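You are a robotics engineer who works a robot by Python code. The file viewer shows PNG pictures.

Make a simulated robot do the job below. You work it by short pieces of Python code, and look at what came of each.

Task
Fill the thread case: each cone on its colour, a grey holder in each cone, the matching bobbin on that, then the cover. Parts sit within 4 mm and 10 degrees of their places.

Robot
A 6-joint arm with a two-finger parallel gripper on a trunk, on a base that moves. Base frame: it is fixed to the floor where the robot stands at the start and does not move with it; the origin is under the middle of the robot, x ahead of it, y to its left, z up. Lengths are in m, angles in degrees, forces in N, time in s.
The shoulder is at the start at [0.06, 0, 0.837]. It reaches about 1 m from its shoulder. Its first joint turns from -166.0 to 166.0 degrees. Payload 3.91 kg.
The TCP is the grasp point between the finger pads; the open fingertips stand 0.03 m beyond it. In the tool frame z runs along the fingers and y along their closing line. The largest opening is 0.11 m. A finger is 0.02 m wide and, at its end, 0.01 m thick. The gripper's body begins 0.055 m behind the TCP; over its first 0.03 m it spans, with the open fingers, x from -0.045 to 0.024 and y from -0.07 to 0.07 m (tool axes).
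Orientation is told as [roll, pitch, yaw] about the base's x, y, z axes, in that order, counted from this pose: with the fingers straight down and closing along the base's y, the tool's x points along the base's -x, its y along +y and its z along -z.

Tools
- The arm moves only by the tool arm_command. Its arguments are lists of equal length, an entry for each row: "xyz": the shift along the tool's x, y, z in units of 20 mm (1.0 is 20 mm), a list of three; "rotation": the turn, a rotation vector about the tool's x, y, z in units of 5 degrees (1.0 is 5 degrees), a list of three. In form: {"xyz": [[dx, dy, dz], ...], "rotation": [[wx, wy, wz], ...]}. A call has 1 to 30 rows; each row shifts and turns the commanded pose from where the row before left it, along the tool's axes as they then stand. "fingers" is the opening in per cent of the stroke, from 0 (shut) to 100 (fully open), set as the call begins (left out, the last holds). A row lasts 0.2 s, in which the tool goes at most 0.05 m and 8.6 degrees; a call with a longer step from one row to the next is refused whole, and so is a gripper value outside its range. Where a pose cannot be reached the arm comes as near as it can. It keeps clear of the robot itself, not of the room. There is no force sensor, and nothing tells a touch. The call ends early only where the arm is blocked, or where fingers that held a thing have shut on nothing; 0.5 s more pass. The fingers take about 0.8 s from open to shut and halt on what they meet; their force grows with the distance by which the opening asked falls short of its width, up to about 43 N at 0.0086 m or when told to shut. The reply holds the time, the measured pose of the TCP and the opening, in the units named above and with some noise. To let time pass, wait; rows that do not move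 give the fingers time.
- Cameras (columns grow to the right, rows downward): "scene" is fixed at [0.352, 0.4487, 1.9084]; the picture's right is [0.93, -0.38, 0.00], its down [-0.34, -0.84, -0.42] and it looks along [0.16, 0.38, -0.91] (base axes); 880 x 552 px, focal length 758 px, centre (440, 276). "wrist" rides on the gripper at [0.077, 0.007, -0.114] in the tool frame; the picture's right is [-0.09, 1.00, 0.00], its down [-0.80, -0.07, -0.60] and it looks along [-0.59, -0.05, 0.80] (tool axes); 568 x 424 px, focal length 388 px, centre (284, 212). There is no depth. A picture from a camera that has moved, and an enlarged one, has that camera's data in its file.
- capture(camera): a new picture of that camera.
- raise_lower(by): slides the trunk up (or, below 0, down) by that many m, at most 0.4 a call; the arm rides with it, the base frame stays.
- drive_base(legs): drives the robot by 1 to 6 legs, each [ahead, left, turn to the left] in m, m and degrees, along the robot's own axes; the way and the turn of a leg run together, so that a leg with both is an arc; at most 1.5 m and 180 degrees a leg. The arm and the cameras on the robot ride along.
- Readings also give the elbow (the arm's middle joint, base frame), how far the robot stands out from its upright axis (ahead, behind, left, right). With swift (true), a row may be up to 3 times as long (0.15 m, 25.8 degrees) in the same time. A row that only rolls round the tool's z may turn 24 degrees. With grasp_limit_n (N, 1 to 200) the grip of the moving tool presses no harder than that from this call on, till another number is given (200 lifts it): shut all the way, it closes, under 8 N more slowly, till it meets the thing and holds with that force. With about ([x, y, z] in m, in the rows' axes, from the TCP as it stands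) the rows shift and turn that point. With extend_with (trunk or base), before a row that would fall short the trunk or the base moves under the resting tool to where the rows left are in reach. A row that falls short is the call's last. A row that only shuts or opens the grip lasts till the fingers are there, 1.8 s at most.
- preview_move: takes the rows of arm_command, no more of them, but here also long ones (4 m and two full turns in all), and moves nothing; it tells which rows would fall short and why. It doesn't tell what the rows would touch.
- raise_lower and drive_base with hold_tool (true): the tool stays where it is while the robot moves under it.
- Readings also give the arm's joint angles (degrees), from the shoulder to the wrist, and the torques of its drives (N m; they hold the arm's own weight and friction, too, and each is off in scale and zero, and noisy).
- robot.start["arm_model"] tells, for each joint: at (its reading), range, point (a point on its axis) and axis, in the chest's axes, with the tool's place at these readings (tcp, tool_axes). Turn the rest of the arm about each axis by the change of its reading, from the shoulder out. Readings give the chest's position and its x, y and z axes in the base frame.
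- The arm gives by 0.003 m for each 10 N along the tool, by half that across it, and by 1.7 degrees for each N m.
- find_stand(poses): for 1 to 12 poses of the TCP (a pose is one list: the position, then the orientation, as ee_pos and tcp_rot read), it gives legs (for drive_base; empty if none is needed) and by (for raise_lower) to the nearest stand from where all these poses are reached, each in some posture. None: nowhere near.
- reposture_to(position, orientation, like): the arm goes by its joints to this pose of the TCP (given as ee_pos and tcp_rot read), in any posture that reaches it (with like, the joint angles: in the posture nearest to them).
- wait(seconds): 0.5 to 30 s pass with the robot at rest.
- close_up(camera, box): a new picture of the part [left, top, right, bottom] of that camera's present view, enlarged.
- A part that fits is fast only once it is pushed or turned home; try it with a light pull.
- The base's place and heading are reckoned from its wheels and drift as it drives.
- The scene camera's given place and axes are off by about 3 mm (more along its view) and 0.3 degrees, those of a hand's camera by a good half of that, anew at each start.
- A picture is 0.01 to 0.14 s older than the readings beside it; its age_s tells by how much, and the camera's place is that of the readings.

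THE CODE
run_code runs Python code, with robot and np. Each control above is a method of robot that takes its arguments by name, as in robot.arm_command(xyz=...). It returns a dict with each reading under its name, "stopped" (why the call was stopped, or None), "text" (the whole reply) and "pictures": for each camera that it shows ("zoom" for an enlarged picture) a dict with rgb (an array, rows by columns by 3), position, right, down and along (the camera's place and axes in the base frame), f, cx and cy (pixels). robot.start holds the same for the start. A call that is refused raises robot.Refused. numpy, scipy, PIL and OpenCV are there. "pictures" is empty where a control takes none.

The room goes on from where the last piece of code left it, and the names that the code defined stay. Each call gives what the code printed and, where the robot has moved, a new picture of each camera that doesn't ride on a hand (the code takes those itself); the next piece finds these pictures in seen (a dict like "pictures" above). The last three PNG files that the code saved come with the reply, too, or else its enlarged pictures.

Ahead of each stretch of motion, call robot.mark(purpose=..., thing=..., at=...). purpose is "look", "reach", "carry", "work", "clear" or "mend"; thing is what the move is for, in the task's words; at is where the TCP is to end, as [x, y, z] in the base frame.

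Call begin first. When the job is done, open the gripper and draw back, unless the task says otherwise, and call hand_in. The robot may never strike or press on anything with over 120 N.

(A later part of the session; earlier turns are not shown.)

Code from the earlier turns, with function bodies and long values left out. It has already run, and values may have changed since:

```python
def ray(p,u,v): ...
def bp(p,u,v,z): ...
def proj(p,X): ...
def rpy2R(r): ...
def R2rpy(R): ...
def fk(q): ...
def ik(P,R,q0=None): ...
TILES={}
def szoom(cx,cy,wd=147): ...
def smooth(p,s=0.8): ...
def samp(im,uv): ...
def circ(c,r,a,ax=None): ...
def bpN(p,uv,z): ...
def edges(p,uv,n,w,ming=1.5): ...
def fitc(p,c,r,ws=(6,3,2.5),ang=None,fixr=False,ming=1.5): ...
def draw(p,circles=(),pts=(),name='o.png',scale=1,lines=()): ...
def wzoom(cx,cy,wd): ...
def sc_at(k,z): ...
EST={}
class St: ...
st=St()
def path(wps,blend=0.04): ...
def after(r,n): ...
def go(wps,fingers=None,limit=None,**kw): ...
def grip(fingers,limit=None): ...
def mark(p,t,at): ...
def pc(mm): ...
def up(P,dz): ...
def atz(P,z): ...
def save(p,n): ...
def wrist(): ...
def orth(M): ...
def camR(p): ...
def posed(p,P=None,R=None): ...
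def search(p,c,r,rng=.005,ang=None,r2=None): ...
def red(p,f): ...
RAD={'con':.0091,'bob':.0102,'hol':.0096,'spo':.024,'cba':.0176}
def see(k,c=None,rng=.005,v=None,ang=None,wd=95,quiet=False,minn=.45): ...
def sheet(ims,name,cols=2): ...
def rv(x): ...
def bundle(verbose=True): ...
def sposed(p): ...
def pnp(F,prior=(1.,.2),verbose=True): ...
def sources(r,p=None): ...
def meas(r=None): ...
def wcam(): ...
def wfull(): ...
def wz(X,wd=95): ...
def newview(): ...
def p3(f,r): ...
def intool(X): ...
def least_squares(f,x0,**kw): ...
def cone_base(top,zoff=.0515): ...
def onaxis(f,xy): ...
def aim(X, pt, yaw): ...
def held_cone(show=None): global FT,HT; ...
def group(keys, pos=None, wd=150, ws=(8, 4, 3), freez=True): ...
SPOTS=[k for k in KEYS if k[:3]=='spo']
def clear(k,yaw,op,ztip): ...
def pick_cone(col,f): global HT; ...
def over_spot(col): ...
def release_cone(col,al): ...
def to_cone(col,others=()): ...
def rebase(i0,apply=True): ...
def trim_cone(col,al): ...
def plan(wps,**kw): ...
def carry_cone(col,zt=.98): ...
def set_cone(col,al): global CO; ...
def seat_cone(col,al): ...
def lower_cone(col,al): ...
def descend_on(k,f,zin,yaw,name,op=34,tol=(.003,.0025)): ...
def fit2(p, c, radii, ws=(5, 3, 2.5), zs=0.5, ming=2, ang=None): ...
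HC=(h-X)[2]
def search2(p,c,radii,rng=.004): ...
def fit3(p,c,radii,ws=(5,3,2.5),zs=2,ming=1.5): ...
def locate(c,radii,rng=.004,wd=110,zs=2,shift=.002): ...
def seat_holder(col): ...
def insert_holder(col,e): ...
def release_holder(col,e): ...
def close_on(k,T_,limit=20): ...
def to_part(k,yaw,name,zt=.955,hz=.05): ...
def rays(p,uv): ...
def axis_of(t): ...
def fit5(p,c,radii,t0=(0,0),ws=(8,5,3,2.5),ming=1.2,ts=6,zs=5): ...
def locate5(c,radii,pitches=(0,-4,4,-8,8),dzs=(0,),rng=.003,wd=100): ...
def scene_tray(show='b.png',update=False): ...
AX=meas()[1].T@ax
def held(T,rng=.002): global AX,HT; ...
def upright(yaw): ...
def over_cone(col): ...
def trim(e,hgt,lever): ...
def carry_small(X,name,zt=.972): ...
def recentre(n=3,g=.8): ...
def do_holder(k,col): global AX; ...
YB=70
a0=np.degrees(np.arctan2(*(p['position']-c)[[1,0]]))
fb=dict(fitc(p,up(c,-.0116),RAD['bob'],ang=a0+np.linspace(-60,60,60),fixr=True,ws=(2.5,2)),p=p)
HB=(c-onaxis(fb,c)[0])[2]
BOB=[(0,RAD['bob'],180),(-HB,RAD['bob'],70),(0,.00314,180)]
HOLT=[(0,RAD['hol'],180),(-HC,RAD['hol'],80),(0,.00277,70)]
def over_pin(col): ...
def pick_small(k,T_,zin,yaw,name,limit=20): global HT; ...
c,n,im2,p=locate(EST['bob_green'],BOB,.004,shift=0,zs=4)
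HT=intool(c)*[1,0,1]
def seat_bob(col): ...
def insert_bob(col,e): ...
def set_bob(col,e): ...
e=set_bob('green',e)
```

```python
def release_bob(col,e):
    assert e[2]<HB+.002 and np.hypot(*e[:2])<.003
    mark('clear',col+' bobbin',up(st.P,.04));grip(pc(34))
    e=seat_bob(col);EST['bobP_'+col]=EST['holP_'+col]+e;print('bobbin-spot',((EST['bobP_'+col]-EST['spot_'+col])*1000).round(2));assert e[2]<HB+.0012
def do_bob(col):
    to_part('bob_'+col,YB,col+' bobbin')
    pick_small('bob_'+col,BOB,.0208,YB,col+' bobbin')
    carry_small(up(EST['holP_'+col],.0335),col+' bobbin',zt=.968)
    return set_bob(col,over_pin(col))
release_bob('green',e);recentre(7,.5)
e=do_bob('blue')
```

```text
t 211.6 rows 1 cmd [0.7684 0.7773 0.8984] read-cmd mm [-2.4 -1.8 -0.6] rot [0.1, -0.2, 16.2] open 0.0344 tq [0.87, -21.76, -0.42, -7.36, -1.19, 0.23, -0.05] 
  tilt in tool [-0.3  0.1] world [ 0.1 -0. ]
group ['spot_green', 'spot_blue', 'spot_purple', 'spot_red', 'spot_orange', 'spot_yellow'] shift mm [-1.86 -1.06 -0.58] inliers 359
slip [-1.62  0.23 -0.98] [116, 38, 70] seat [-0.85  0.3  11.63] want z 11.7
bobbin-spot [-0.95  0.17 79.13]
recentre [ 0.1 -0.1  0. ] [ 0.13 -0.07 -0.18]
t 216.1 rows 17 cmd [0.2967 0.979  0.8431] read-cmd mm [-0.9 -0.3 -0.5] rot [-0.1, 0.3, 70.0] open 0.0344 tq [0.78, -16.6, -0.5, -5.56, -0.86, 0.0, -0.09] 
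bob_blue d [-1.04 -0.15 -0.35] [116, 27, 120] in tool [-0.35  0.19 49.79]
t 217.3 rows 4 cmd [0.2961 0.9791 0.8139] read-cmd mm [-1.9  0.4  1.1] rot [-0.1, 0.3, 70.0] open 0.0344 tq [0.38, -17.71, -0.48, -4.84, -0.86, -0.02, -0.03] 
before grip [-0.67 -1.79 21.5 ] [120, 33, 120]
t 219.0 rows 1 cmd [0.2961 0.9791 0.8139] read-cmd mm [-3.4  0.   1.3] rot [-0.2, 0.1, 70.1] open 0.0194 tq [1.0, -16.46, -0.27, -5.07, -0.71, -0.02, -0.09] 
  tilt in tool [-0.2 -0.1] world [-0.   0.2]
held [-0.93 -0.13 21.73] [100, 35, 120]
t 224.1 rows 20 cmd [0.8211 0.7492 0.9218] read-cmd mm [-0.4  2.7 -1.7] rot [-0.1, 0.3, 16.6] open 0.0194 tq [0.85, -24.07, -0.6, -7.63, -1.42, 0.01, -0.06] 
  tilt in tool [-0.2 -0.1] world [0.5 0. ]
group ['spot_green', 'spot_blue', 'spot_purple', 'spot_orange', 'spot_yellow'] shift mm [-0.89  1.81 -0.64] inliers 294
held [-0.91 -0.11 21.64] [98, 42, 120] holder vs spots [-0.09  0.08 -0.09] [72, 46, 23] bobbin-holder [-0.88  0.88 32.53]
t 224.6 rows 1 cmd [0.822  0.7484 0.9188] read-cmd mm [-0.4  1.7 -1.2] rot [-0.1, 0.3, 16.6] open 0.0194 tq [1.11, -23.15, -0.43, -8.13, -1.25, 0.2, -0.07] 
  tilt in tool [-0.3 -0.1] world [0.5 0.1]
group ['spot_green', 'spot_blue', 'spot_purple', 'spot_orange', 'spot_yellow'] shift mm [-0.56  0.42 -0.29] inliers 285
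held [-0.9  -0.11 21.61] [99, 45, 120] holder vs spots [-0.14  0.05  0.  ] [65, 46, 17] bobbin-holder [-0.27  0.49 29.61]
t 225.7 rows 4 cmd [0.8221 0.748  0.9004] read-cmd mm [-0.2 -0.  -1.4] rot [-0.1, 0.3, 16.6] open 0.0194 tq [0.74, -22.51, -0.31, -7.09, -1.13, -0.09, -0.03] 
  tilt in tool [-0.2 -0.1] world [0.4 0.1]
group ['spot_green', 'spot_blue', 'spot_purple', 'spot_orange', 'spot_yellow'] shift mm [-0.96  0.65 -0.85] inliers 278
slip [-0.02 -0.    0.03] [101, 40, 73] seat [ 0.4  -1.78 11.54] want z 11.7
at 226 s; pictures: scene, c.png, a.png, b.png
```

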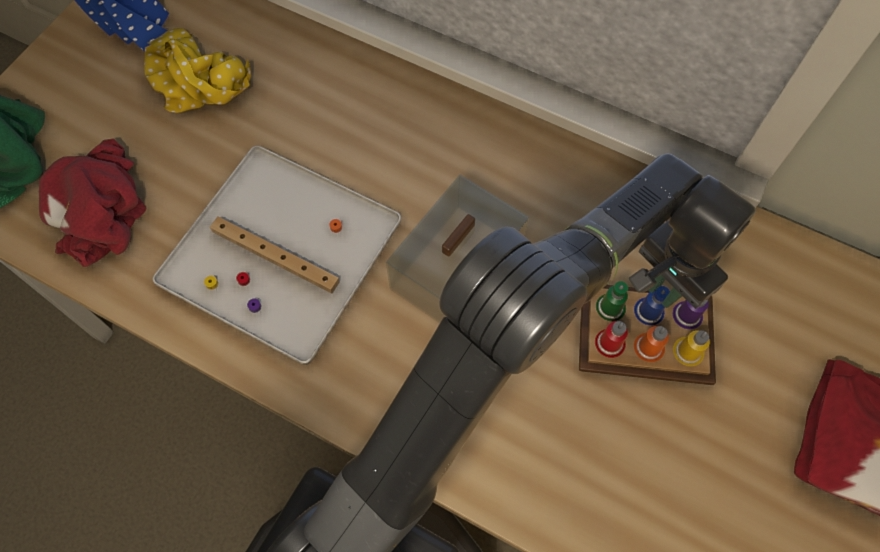

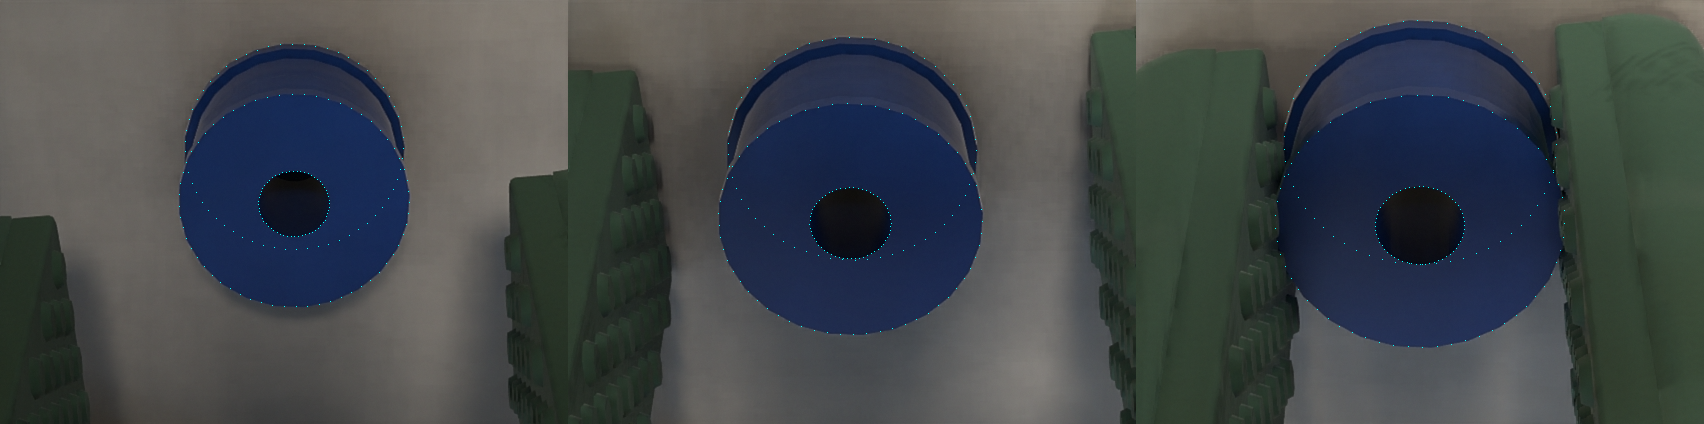

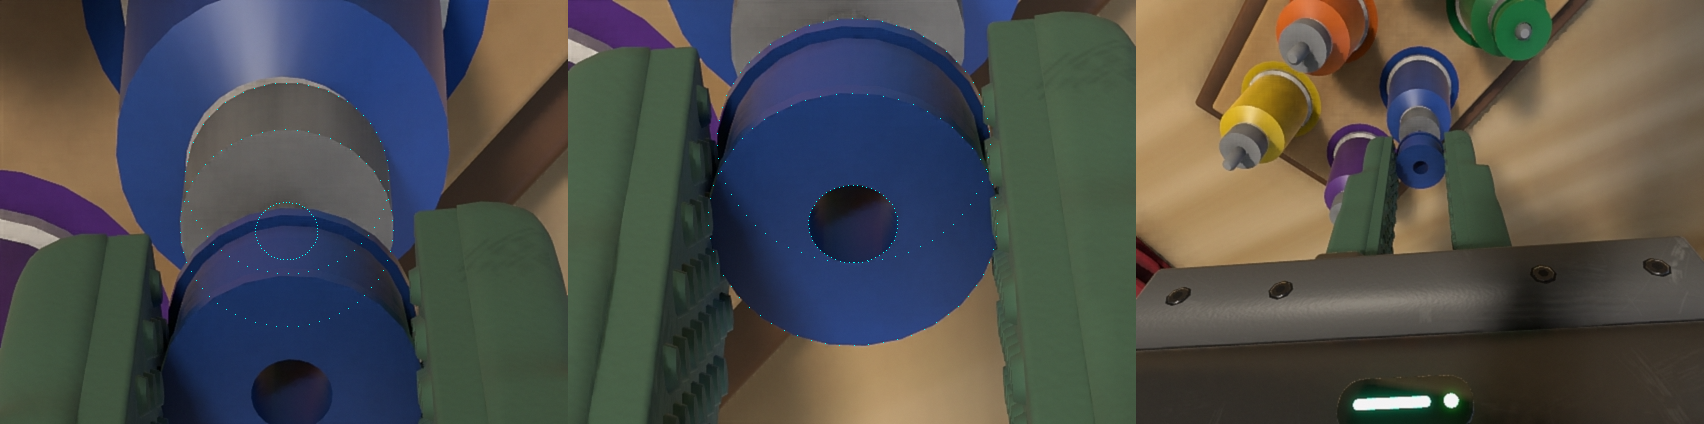

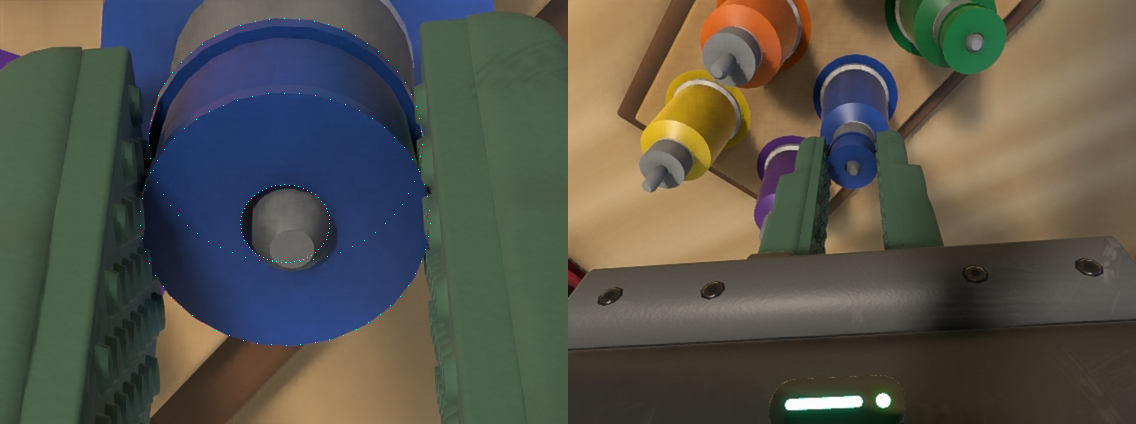

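```python
release_bob('blue',e);recentre(7,.5)
e=do_bob('purple')
```

```text
t 226.4 rows 1 cmd [0.8221 0.748  0.9004] read-cmd mm [-0.2 -1.4 -2.3] rot [0.0, 0.3, 16.4] open 0.0339 tq [0.76, -24.24, -0.36, -7.59, -1.32, 0.16, -0.03] 
  tilt in tool [0.2 0.1] world [0.1 0.1]
group ['spot_green', 'spot_blue', 'spot_purple', 'spot_orange', 'spot_yellow'] shift mm [-0.87 -0.33 -0.67] inliers 290
slip [-0.    0.37 -1.33] [116, 40, 84] seat [ 0.2  -1.82 11.8 ] want z 11.7
bobbin-spot [-0.22 -1.49 79.18]
recentre [-1.1  0.4  0. ] [-0.16  0.14  0.13]
t 231.4 rows 20 cmd [0.2467 0.9919 0.843 ] read-cmd mm [-0.8 -0.1 -0. ] rot [0.2, -0.1, 70.3] open 0.0339 tq [0.85, -17.72, -0.15, -5.7, -0.92, 0.08, -0.08] 
bob_purple d [-0.63 -0.59  0.61] [116, 27, 120] in tool [ 0.49 -0.44 49.25]
t 232.5 rows 4 cmd [0.2463 0.9914 0.8138] read-cmd mm [-0.9  0.2  0.5] rot [0.2, -0.1, 70.3] open 0.0339 tq [1.16, -18.51, -0.42, -5.08, -0.96, 0.13, -0.06] 
before grip [-0.6   0.06 21.33] [119, 31, 120]
t 234.0 rows 1 cmd [0.2463 0.9914 0.8138] read-cmd mm [-1.4  0.6  0.9] rot [0.1, 0.1, 70.1] open 0.0192 tq [0.29, -17.04, -0.15, -4.49, -0.8, 0.09, -0.02] 
  tilt in tool [-0.   0.1] world [-0.   0.1]
held [-0.74 -0.1  21.3 ] [98, 35, 120]
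t 239.6 rows 22 cmd [0.8749 0.7209 0.9213] read-cmd mm [-1.7 -1.2  1.1] rot [0.1, 0.0, 16.5] open 0.0192 tq [0.79, -25.34, -0.27, -8.31, -1.32, 0.22, -0.08] 
  tilt in tool [-0.1  0.1] world [ 0.2 -0. ]
group ['spot_blue', 'spot_purple', 'spot_yellow'] shift mm [-1.86 -0.26 -0.36] inliers 148
held [-0.74 -0.09 21.22] [99, 42, 120] holder vs spots [0.14 0.08 0.02] [68, 51, 25] bobbin-holder [-1.25 -0.72 34.98]
t 240.3 rows 2 cmd [0.876  0.7214 0.9159] read-cmd mm [ 0.1 -0.2 -0.2] rot [0.1, 0.1, 16.5] open 0.0192 tq [0.63, -26.25, -0.14, -8.01, -1.53, -0.02, -0.06] 
  tilt in tool [-0.1  0.1] world [ 0.2 -0. ]
group ['spot_blue', 'spot_purple', 'spot_yellow'] shift mm [-1.26 -0.65 -1.11] inliers 147
held [-0.75 -0.09 21.24] [98, 44, 120] holder vs spots [0.1  0.09 0.02] [69, 48, 24] bobbin-holder [ 1.1   1.15 29.02]
t 241.0 rows 1 cmd [0.8751 0.7205 0.9153] read-cmd mm [0.  1.  0.4] rot [0.1, 0.1, 16.5] open 0.0192 tq [0.93, -26.11, -0.43, -7.89, -1.36, -0.02, -0.06] 
  tilt in tool [-0.2  0.1] world [ 0.2 -0. ]
group ['spot_blue', 'spot_purple', 'spot_yellow'] shift mm [-1.7   0.3   0.08] inliers 146
held [-0.74 -0.09 21.23] [101, 43, 120] holder vs spots [0.09 0.06 0.06] [64, 48, 14] bobbin-holder [ 0.54  0.53 27.8 ]
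t 242.1 rows 4 cmd [0.8747 0.7202 0.8987] read-cmd mm [ 0.8 -0.7  0.9] rot [0.1, 0.1, 16.4] open 0.0192 tq [0.27, -25.97, -0.35, -7.93, -1.45, -0.03, -0.01] 
  tilt in tool [-0.1  0.1] world [0.2 0. ]
group ['spot_blue', 'spot_purple', 'spot_yellow'] shift mm [-1.19 -0.03 -0.01] inliers 160
slip [-0.    0.    0.02] [98, 42, 82] seat [ 0.53 -1.08 11.82] want z 11.7
at 242 s; pictures: scene, c.png, a.png, b.png
```

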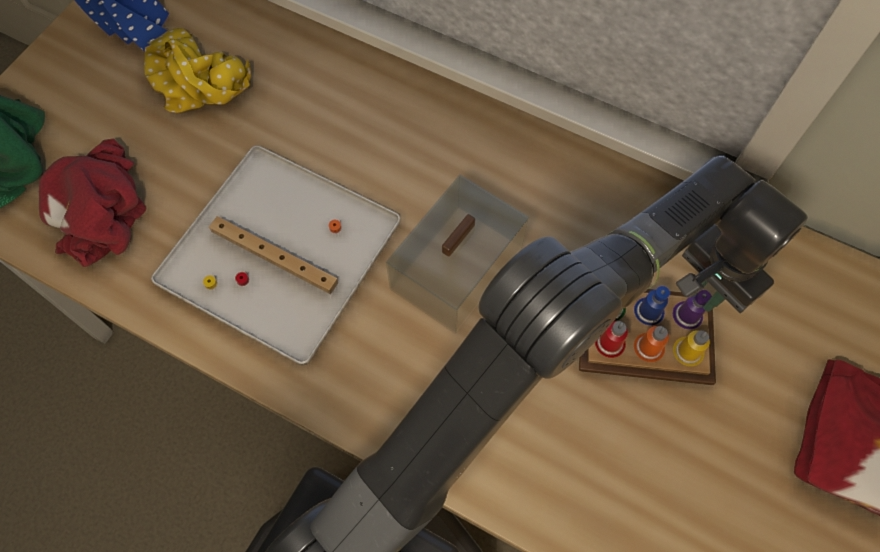

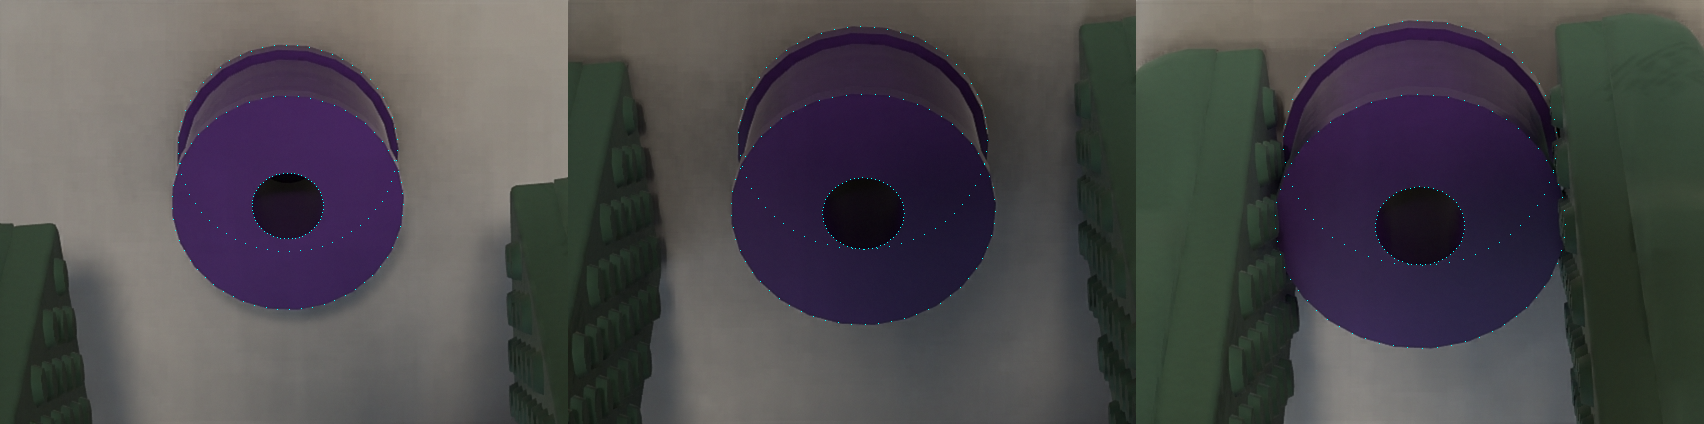

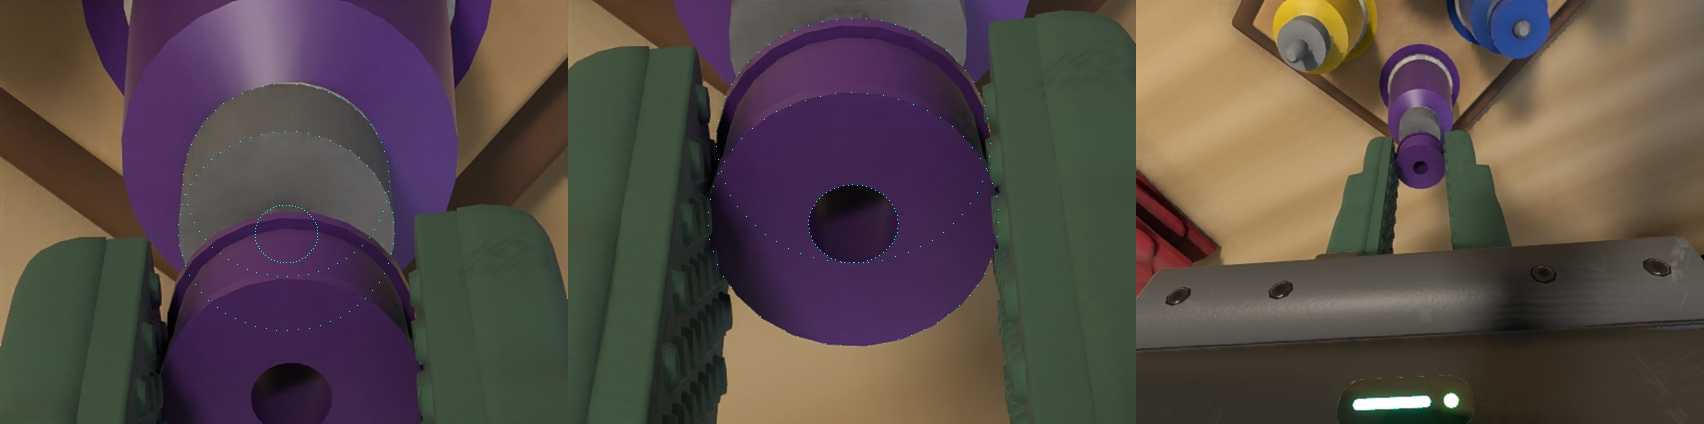

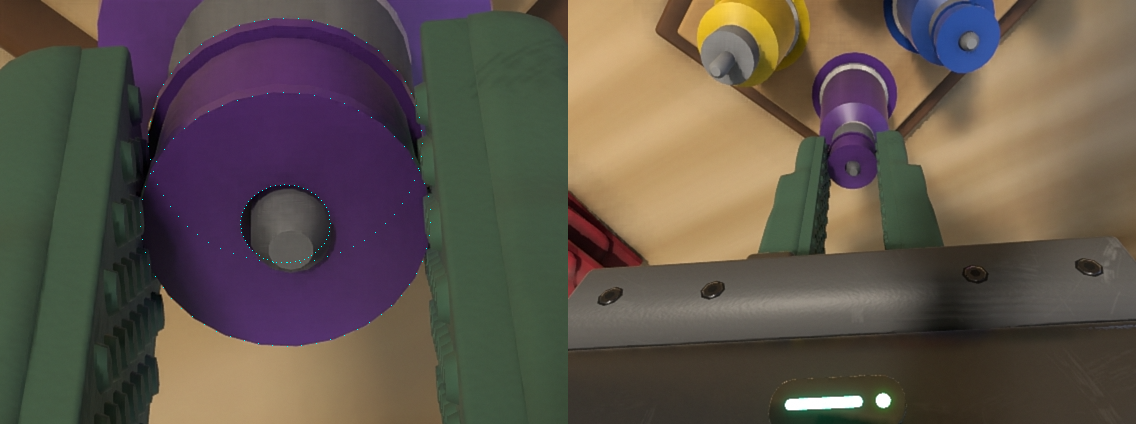

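```python
def set_bob(col,e):
    for i in range(2):
        m=np.hypot(*e[:2])
        if m>(.0012,.0015)[i] or np.degrees(np.hypot(*(meas()[1]@AX)[:2]))>1.8:
            g=max(.6,1-.0007/m)/.85;trim(e*[g,g,1],.0295,HB*.8);e=over_pin(col)
        else: break
    assert np.hypot(*e[:2])<.0015 and e[2]>.0265
    return insert_bob(col,e*[.65,.65,1])
release_bob('purple',e);recentre(7,.5)
scene_tray(show=None,update=True)
e=do_bob('yellow')
```

```text
t 242.9 rows 1 cmd [0.8747 0.7202 0.8987] read-cmd mm [ 1.3 -0.4 -0.5] rot [0.1, 0.1, 16.4] open 0.0344 tq [0.62, -25.5, -0.47, -8.42, -1.46, 0.19, -0.07] 
  tilt in tool [-0.   0.2] world [0.1 0.1]
group ['spot_blue', 'spot_purple', 'spot_yellow'] shift mm [-0.24  0.41 -0.55] inliers 156
slip [-0.31  0.43 -0.93] [114, 41, 79] seat [ 0.27 -0.72 11.89] want z 11.7
bobbin-spot [ 0.22 -0.75 79.13]
recentre [-0.3 -0.1  0. ] [0.08 0.09 0.04]
bob_orange moved [-1.69 -0.39  0.  ] [91, 118]
bob_red moved [-1.71  0.64 -0.  ] [62, 120]
bob_yellow moved [-1.6   0.87  0.  ] [84, 111]
t 248.7 rows 23 cmd [0.1909 1.0572 0.8432] read-cmd mm [ 0.5  0.2 -1.4] rot [-0.2, 0.0, 69.9] open 0.0344 tq [0.51, -21.06, -0.44, -6.21, -1.09, 0.07, -0.01] 
bob_yellow d [-0.75 -1.18 -0.09] [115, 25, 120] in tool [ 1.63  0.83 48.81]
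t 249.7 rows 4 cmd [0.19  1.056 0.814] read-cmd mm [2.2 0.4 0. ] rot [-0.2, 0.0, 69.9] open 0.0344 tq [-0.3, -18.32, -0.32, -5.03, -0.58, -0.28, -0.04] 
before grip [ 0.04  0.73 21.86] [118, 32, 120]
t 251.3 rows 1 cmd [0.19  1.056 0.814] read-cmd mm [1.8 0.1 0. ] rot [0.0, -0.1, 69.9] open 0.0195 tq [1.06, -18.96, -0.3, -4.63, -0.6, 0.23, -0.09] 
  tilt in tool [-0.1  0.1] world [-0.1  0. ]
held [-0.53 -0.09 21.  ] [109, 36, 120]
t 257.3 rows 24 cmd [0.8465 0.6675 0.9209] read-cmd mm [-0.   1.7 -2.5] rot [0.1, 0.0, 16.3] open 0.0194 tq [0.97, -23.69, -0.46, -8.32, -1.29, 0.22, -0.04] 
  tilt in tool [-0.2  0. ] world [ 0.2 -0.1]
group ['spot_blue', 'spot_purple', 'spot_orange', 'spot_yellow'] shift mm [-2.13  0.82 -0.15] inliers 252
held [-0.48 -0.09 20.84] [106, 40, 120] holder vs spots [0.07 0.08 0.06] [74, 53, 24] bobbin-holder [ 0.62  1.06 31.27]
t 257.8 rows 1 cmd [0.8461 0.6669 0.9191] read-cmd mm [ 1.4  1.6 -1. ] rot [0.1, 0.0, 16.6] open 0.0194 tq [1.53, -23.73, -0.27, -7.78, -1.26, -0.03, -0.09] 
  tilt in tool [-0.3  0. ] world [ 0.3 -0.1]
group ['spot_blue', 'spot_purple', 'spot_orange', 'spot_yellow'] shift mm [-1.32  0.19  0.51] inliers 255
held [-0.47 -0.09 20.83] [108, 38, 120] holder vs spots [0.16 0.1  0.06] [71, 53, 24] bobbin-holder [ 0.71  0.97 30.33]
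t 258.9 rows 4 cmd [0.8456 0.6664 0.8999] read-cmd mm [0.5 0.6 0.1] rot [0.1, 0.0, 16.6] open 0.0194 tq [1.11, -24.5, -0.37, -7.33, -1.27, 0.13, -0.07] 
  tilt in tool [-0.2 -0. ] world [ 0.1 -0.1]
group ['spot_green', 'spot_blue', 'spot_purple', 'spot_orange', 'spot_yellow'] shift mm [-1.06  1.43 -0.2 ] inliers 276
slip [ 0.02  0.   -0.03] [109, 45, 120] seat [-0.75 -1.68 13.04] want z 11.7
at 259 s; pictures: scene, c.png, a.png, b.png
```

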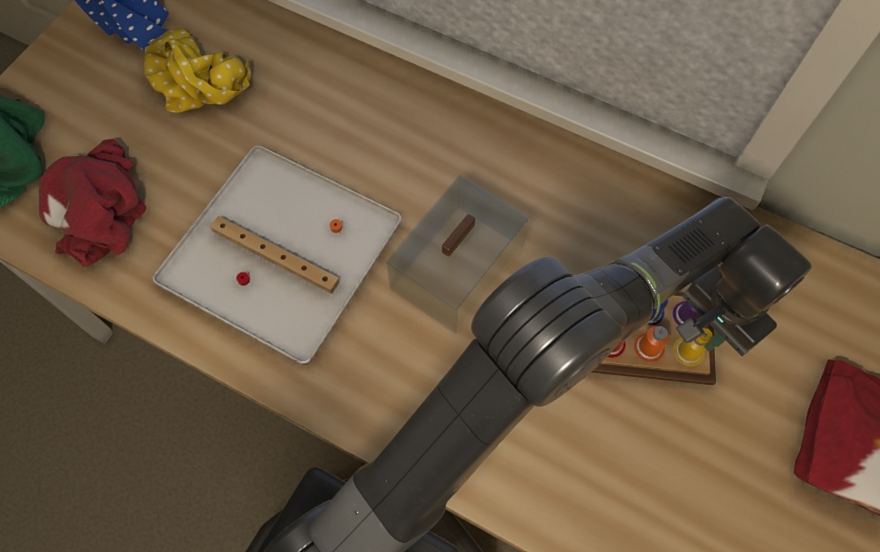

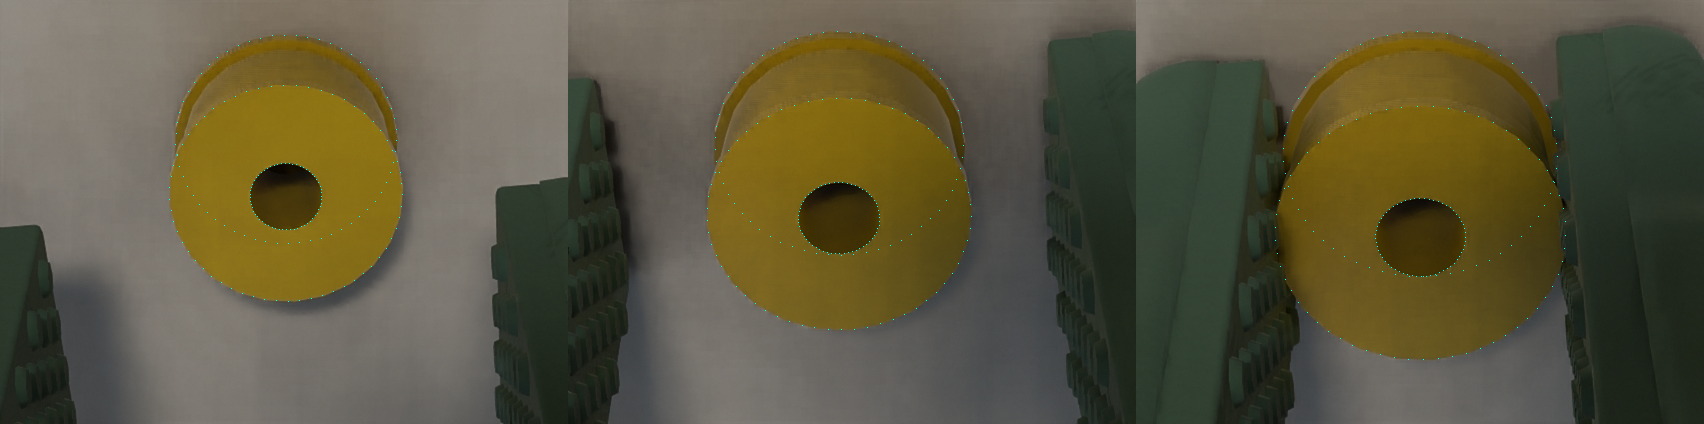

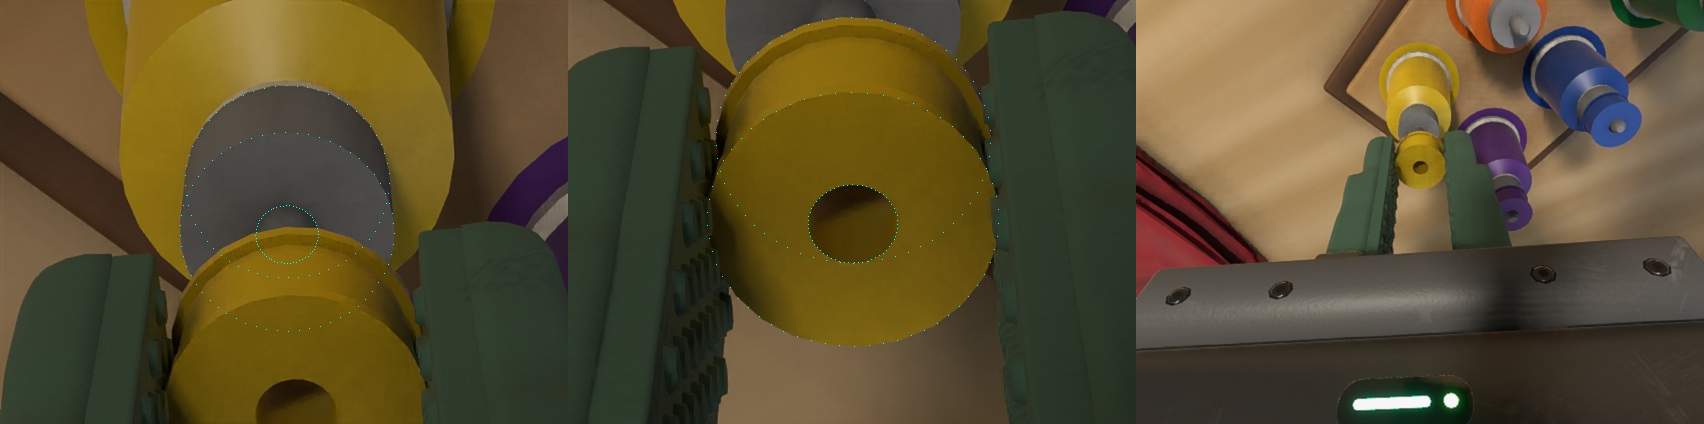

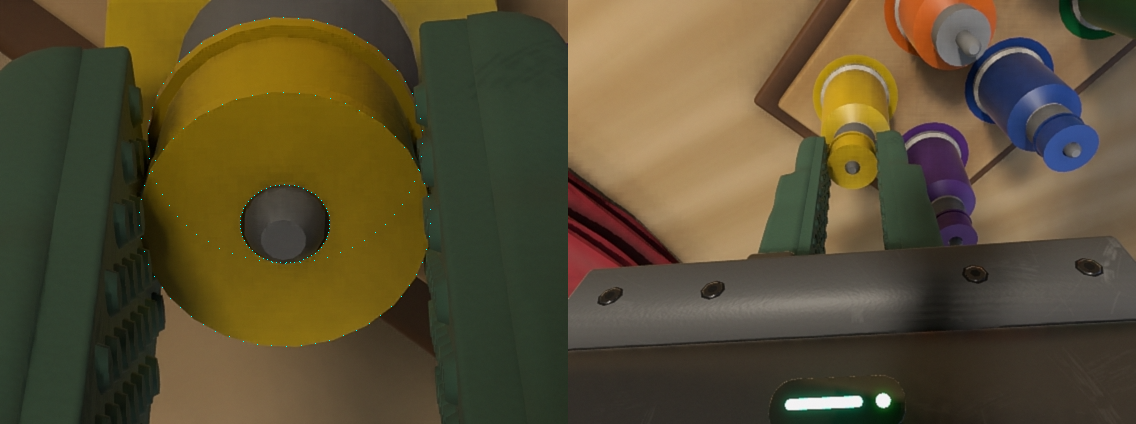

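```python
def do_bob(col):
    to_part('bob_'+col,YB,col+' bobbin',zt=.96)
    pick_small('bob_'+col,BOB,.0224,YB,col+' bobbin')
    carry_small(up(EST['holP_'+col],.033),col+' bobbin',zt=.968)
    return set_bob(col,over_pin(col))
release_bob('yellow',e);recentre(7,.5)
scene_tray(show=None,update=True)
CV=sposed(TILES['cover']);zt_=.8797
COV=[bp(CV,*uv,zt_) for uv in [(197,305),(437,468),(681,156),(446,10)]]
print(COV,[ (rpy2R([0,0,YB]).T@(c_-EST['bob_orange'])).round(3) for c_ in COV])
```

```text
t 259.6 rows 1 cmd [0.8456 0.6664 0.8999] read-cmd mm [0.7 0.8 0.4] rot [0.3, 0.0, 16.4] open 0.034 tq [0.93, -23.54, -0.18, -7.95, -1.35, 0.08, -0.02] 
  tilt in tool [-0.1  0.1] world [ 0.1 -0.2]
group ['spot_green', 'spot_blue', 'spot_purple', 'spot_orange', 'spot_yellow'] shift mm [-0.97  1.63  0.02] inliers 292
slip [-1.06  1.14  1.11] [117, 45, 89] seat [ 0.02 -0.24 12.  ] want z 11.7
bobbin-spot [-0.37 -0.5  79.05]
recentre [1.  0.8 0. ] [ 0.06 -0.04  0.01]
bob_orange moved [ 1.63 -0.1   0.  ] [92, 120]
bob_red moved [ 1.64 -0.27 -0.  ] [65, 120]
[array([0.4592, 0.9444, 0.8797]), array([0.5292, 0.833 , 0.8797]), array([0.6905, 0.9343, 0.8797]), array([0.62  , 1.0459, 0.8797])] [array([ 0.112, -0.09 , -0.087]), array([ 0.193, -0.194, -0.087]), array([ 0.043, -0.311, -0.087]), array([-0.038, -0.207, -0.087])]
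at 260 s; pictures: scene, b.png
```

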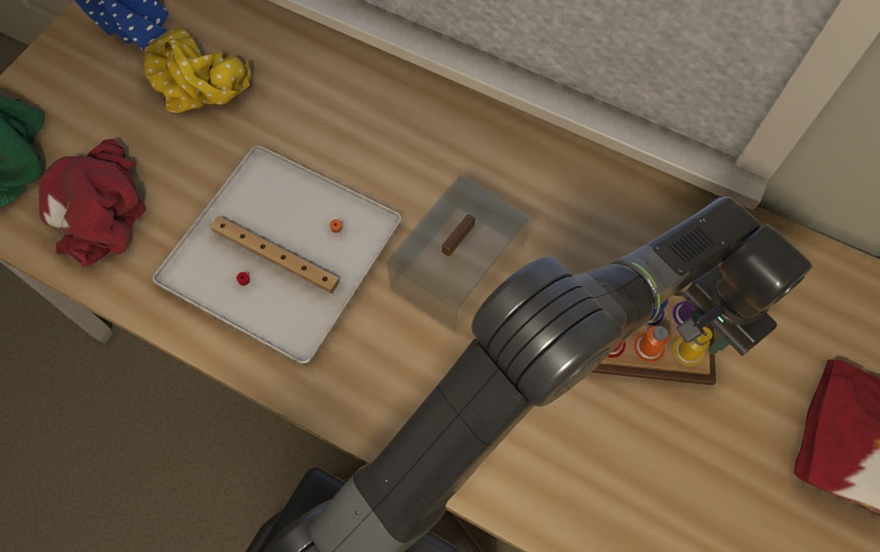

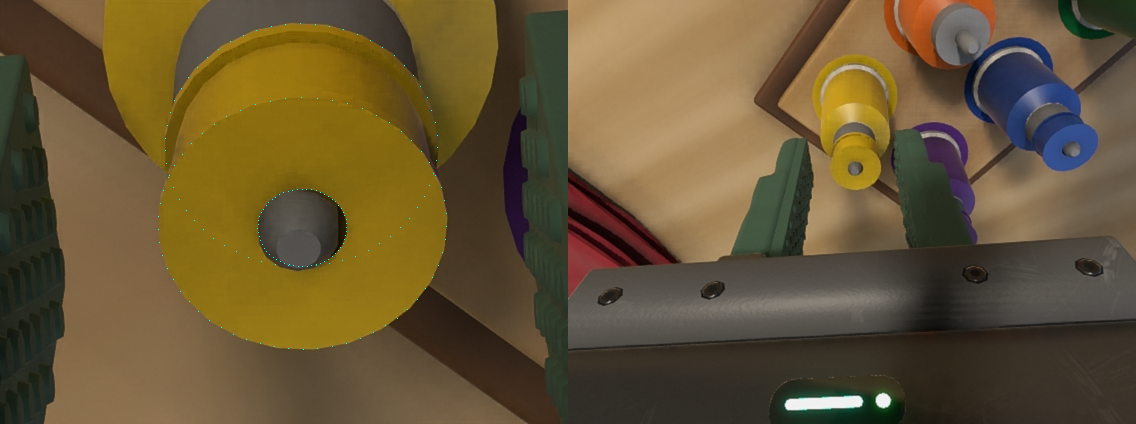

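```python
e=do_bob('orange')
```

```text
t 264.6 rows 19 cmd [0.4129 1.0807 0.8432] read-cmd mm [-1.3 -3.9 -2.1] rot [-0.3, 0.0, 70.1] open 0.034 tq [1.07, -22.27, -0.51, -6.28, -1.19, -0.01, -0.11] 
bob_orange d [-1.49 -0.64 -0.53] [115, 27, 120] in tool [-3.06  1.55 48.5 ]
t 265.7 rows 4 cmd [0.412  1.0817 0.8156] read-cmd mm [ 0.1 -1.4 -0.9] rot [-0.3, 0.1, 70.1] open 0.034 tq [0.65, -23.43, -0.41, -5.98, -1.13, 0.0, -0.06] 
before grip [-0.37  0.42 21.39] [114, 31, 120]
t 267.2 rows 1 cmd [0.412  1.0817 0.8156] read-cmd mm [ 1.5 -2.1 -0.6] rot [0.1, 0.0, 69.9] open 0.0194 tq [0.31, -22.22, -0.5, -6.7, -1.23, 0.24, 0.0] 
  tilt in tool [0.1 0.2] world [-0.1 -0.1]
held [-0.17 -0.09 21.39] [100, 40, 120]
t 272.1 rows 19 cmd [0.794  0.6955 0.921 ] read-cmd mm [ 0.9 -0.2  1.5] rot [0.0, -0.1, 16.5] open 0.0194 tq [0.43, -22.08, -0.42, -7.36, -1.41, 0.05, -0.02] 
  tilt in tool [0.2 0.2] world [-0.3  0. ]
group ['spot_green', 'spot_blue', 'spot_purple', 'spot_red', 'spot_orange', 'spot_yellow'] shift mm [-0.21 -0.29  0.27] inliers 346
held [-0.12 -0.08 21.27] [106, 39, 120] holder vs spots [-0.05 -0.02  0.02] [80, 54, 31] bobbin-holder [-0.05  0.21 34.31]
t 273.3 rows 5 cmd [0.7941 0.6953 0.8978] read-cmd mm [-0.4 -0.8  2.1] rot [0.0, -0.2, 16.6] open 0.0194 tq [0.82, -18.27, -0.05, -6.09, -0.74, -0.03, -0.05] 
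  tilt in tool [0.1 0.1] world [-0.4 -0. ]
group ['spot_green', 'spot_blue', 'spot_purple', 'spot_red', 'spot_orange', 'spot_yellow'] shift mm [-0.36  0.13  0.18] inliers 341
slip [-0.03  0.01  0.05] [104, 45, 83] seat [-1.14 -1.   11.78] want z 11.7
at 273 s; pictures: scene, c.png, a.png, b.png
```

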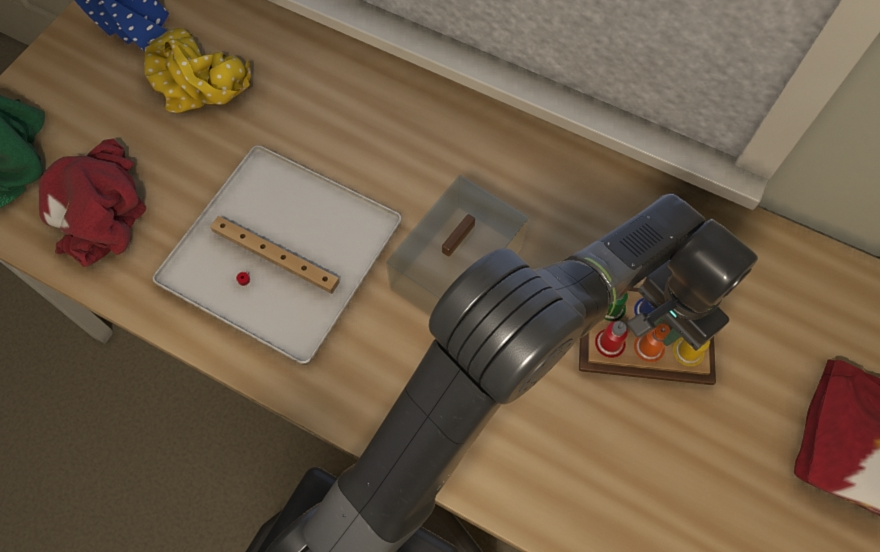

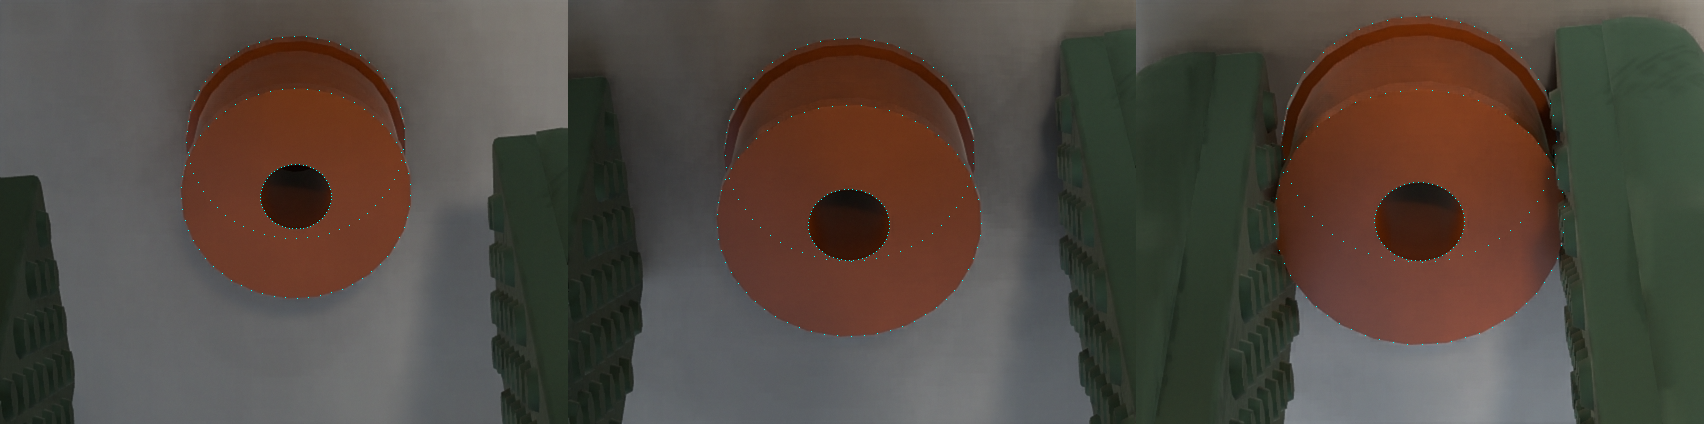

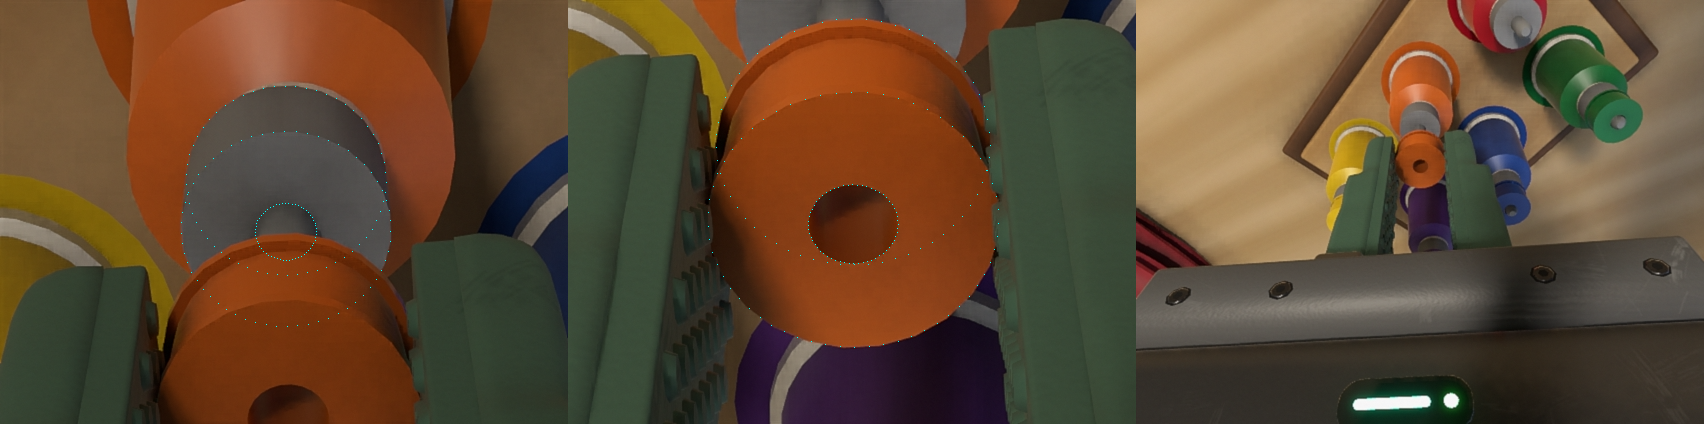

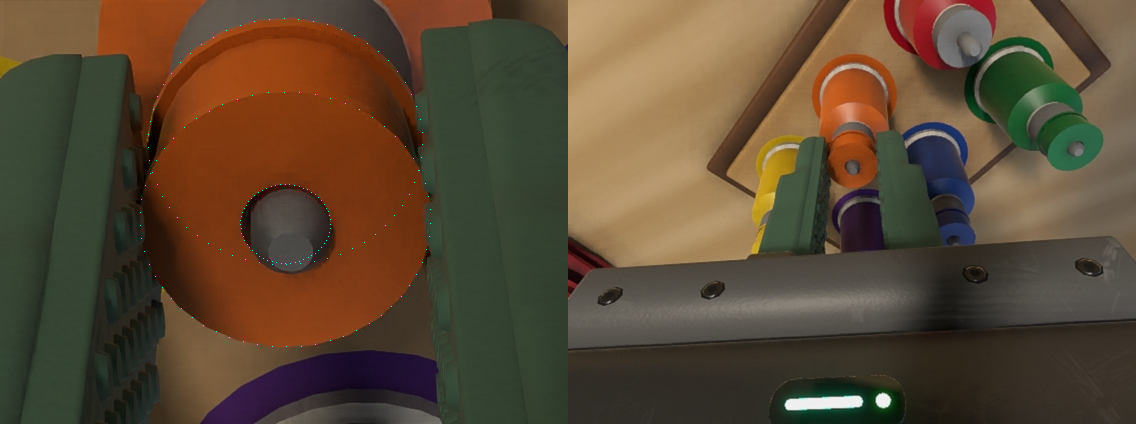

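```python
release_bob('orange',e);recentre(6,.5)
scene_tray(show=None,update=True)
to_part('bob_red',YB,'red bobbin',zt=.96)
CASE_S=[sposed(szoom(*c_,147)) for c_ in [(625,315),(680,315),(625,355),(680,355)]]
COV_S=[sposed(szoom(*c_,150)) for c_ in [(460,212),(455,255),(450,295)]]
pick_small('bob_red',BOB,.0224,YB,'red bobbin')
carry_small(up(EST['holP_red'],.033),'red bobbin',zt=.968)
e=set_bob('red',over_pin('red'))
```

```text
t 274.1 rows 1 cmd [0.7941 0.6953 0.8978] read-cmd mm [ 0.3 -1.5 -0.4] rot [0.1, -0.1, 16.5] open 0.0343 tq [1.15, -22.16, -0.32, -7.05, -1.31, 0.01, -0.04] 
  tilt in tool [-0.2  0.1] world [0.1 0.1]
group ['spot_green', 'spot_blue', 'spot_purple', 'spot_red', 'spot_orange', 'spot_yellow'] shift mm [ 0.29 -0.2   0.86] inliers 388
slip [-0.49  0.34 -3.31] [117, 46, 82] seat [-0.76 -0.91 11.92] want z 11.7
bobbin-spot [-0.91 -1.24 79.25]
recentre [ 0.2 -1.6  0. ] [ 0.05 -0.1   0.08]
bob_red moved [ 0.   -0.02 -0.  ] [65, 120]
t 279.3 rows 20 cmd [0.2425 1.044  0.8431] read-cmd mm [ 1.4  2.1 -2.1] rot [0.1, 0.0, 70.0] open 0.0343 tq [0.5, -18.98, -0.56, -5.94, -1.07, 0.02, -0.02] 
bob_red d [ 0.57  0.65 -1.39] [117, 28, 120] in tool [ 1.7   0.1  49.29]
t 280.4 rows 4 cmd [0.2426 1.0437 0.8155] read-cmd mm [-0.4  0.5  0.1] rot [0.1, 0.1, 70.0] open 0.0343 tq [0.72, -19.96, -0.16, -5.32, -1.01, -0.02, -0.03] 
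before grip [ 1.12  0.76 22.69] [120, 33, 120]
t 282.1 rows 1 cmd [0.2426 1.0437 0.8155] read-cmd mm [ 1.3 -0.2 -0.7] rot [0.0, 0.1, 70.0] open 0.0193 tq [0.1, -19.84, -0.37, -5.93, -0.96, 0.08, -0.09] 
  tilt in tool [-0.   0.1] world [-0.1  0. ]
held [ 0.63 -0.11 22.1 ] [105, 35, 120]
t 287.1 rows 20 cmd [0.7421 0.7249 0.9218] read-cmd mm [ 0.9  1.3 -0.4] rot [-0.2, 0.3, 16.3] open 0.0193 tq [1.08, -20.03, -0.35, -7.28, -1.2, 0.06, -0.07] 
  tilt in tool [ 0.1 -0.1] world [0.2 0.1]
group ['spot_green', 'spot_blue', 'spot_red', 'spot_orange', 'spot_yellow'] shift mm [-1.09  1.22 -0.09] inliers 275
held [ 0.68 -0.09 21.93] [100, 38, 120] holder vs spots [-0.04  0.03  0.1 ] [69, 48, 30] bobbin-holder [ 0.53  0.07 32.84]
t 288.5 rows 5 cmd [0.7418 0.7248 0.9   ] read-cmd mm [ 0.6  1.1 -1. ] rot [-0.2, 0.3, 16.2] open 0.0193 tq [-0.17, -18.76, -0.34, -7.22, -0.97, -0.07, 0.0] 
  tilt in tool [ 0.1 -0.2] world [0.2 0. ]
group ['spot_green', 'spot_blue', 'spot_red', 'spot_orange', 'spot_yellow'] shift mm [-1.14 -0.1  -1.41] inliers 261
slip [-0.05 -0.03  0.13] [103, 43, 87] seat [ 0.04  1.12 11.73] want z 11.7
at 288 s; pictures: scene, c.png, a.png, b.png
```

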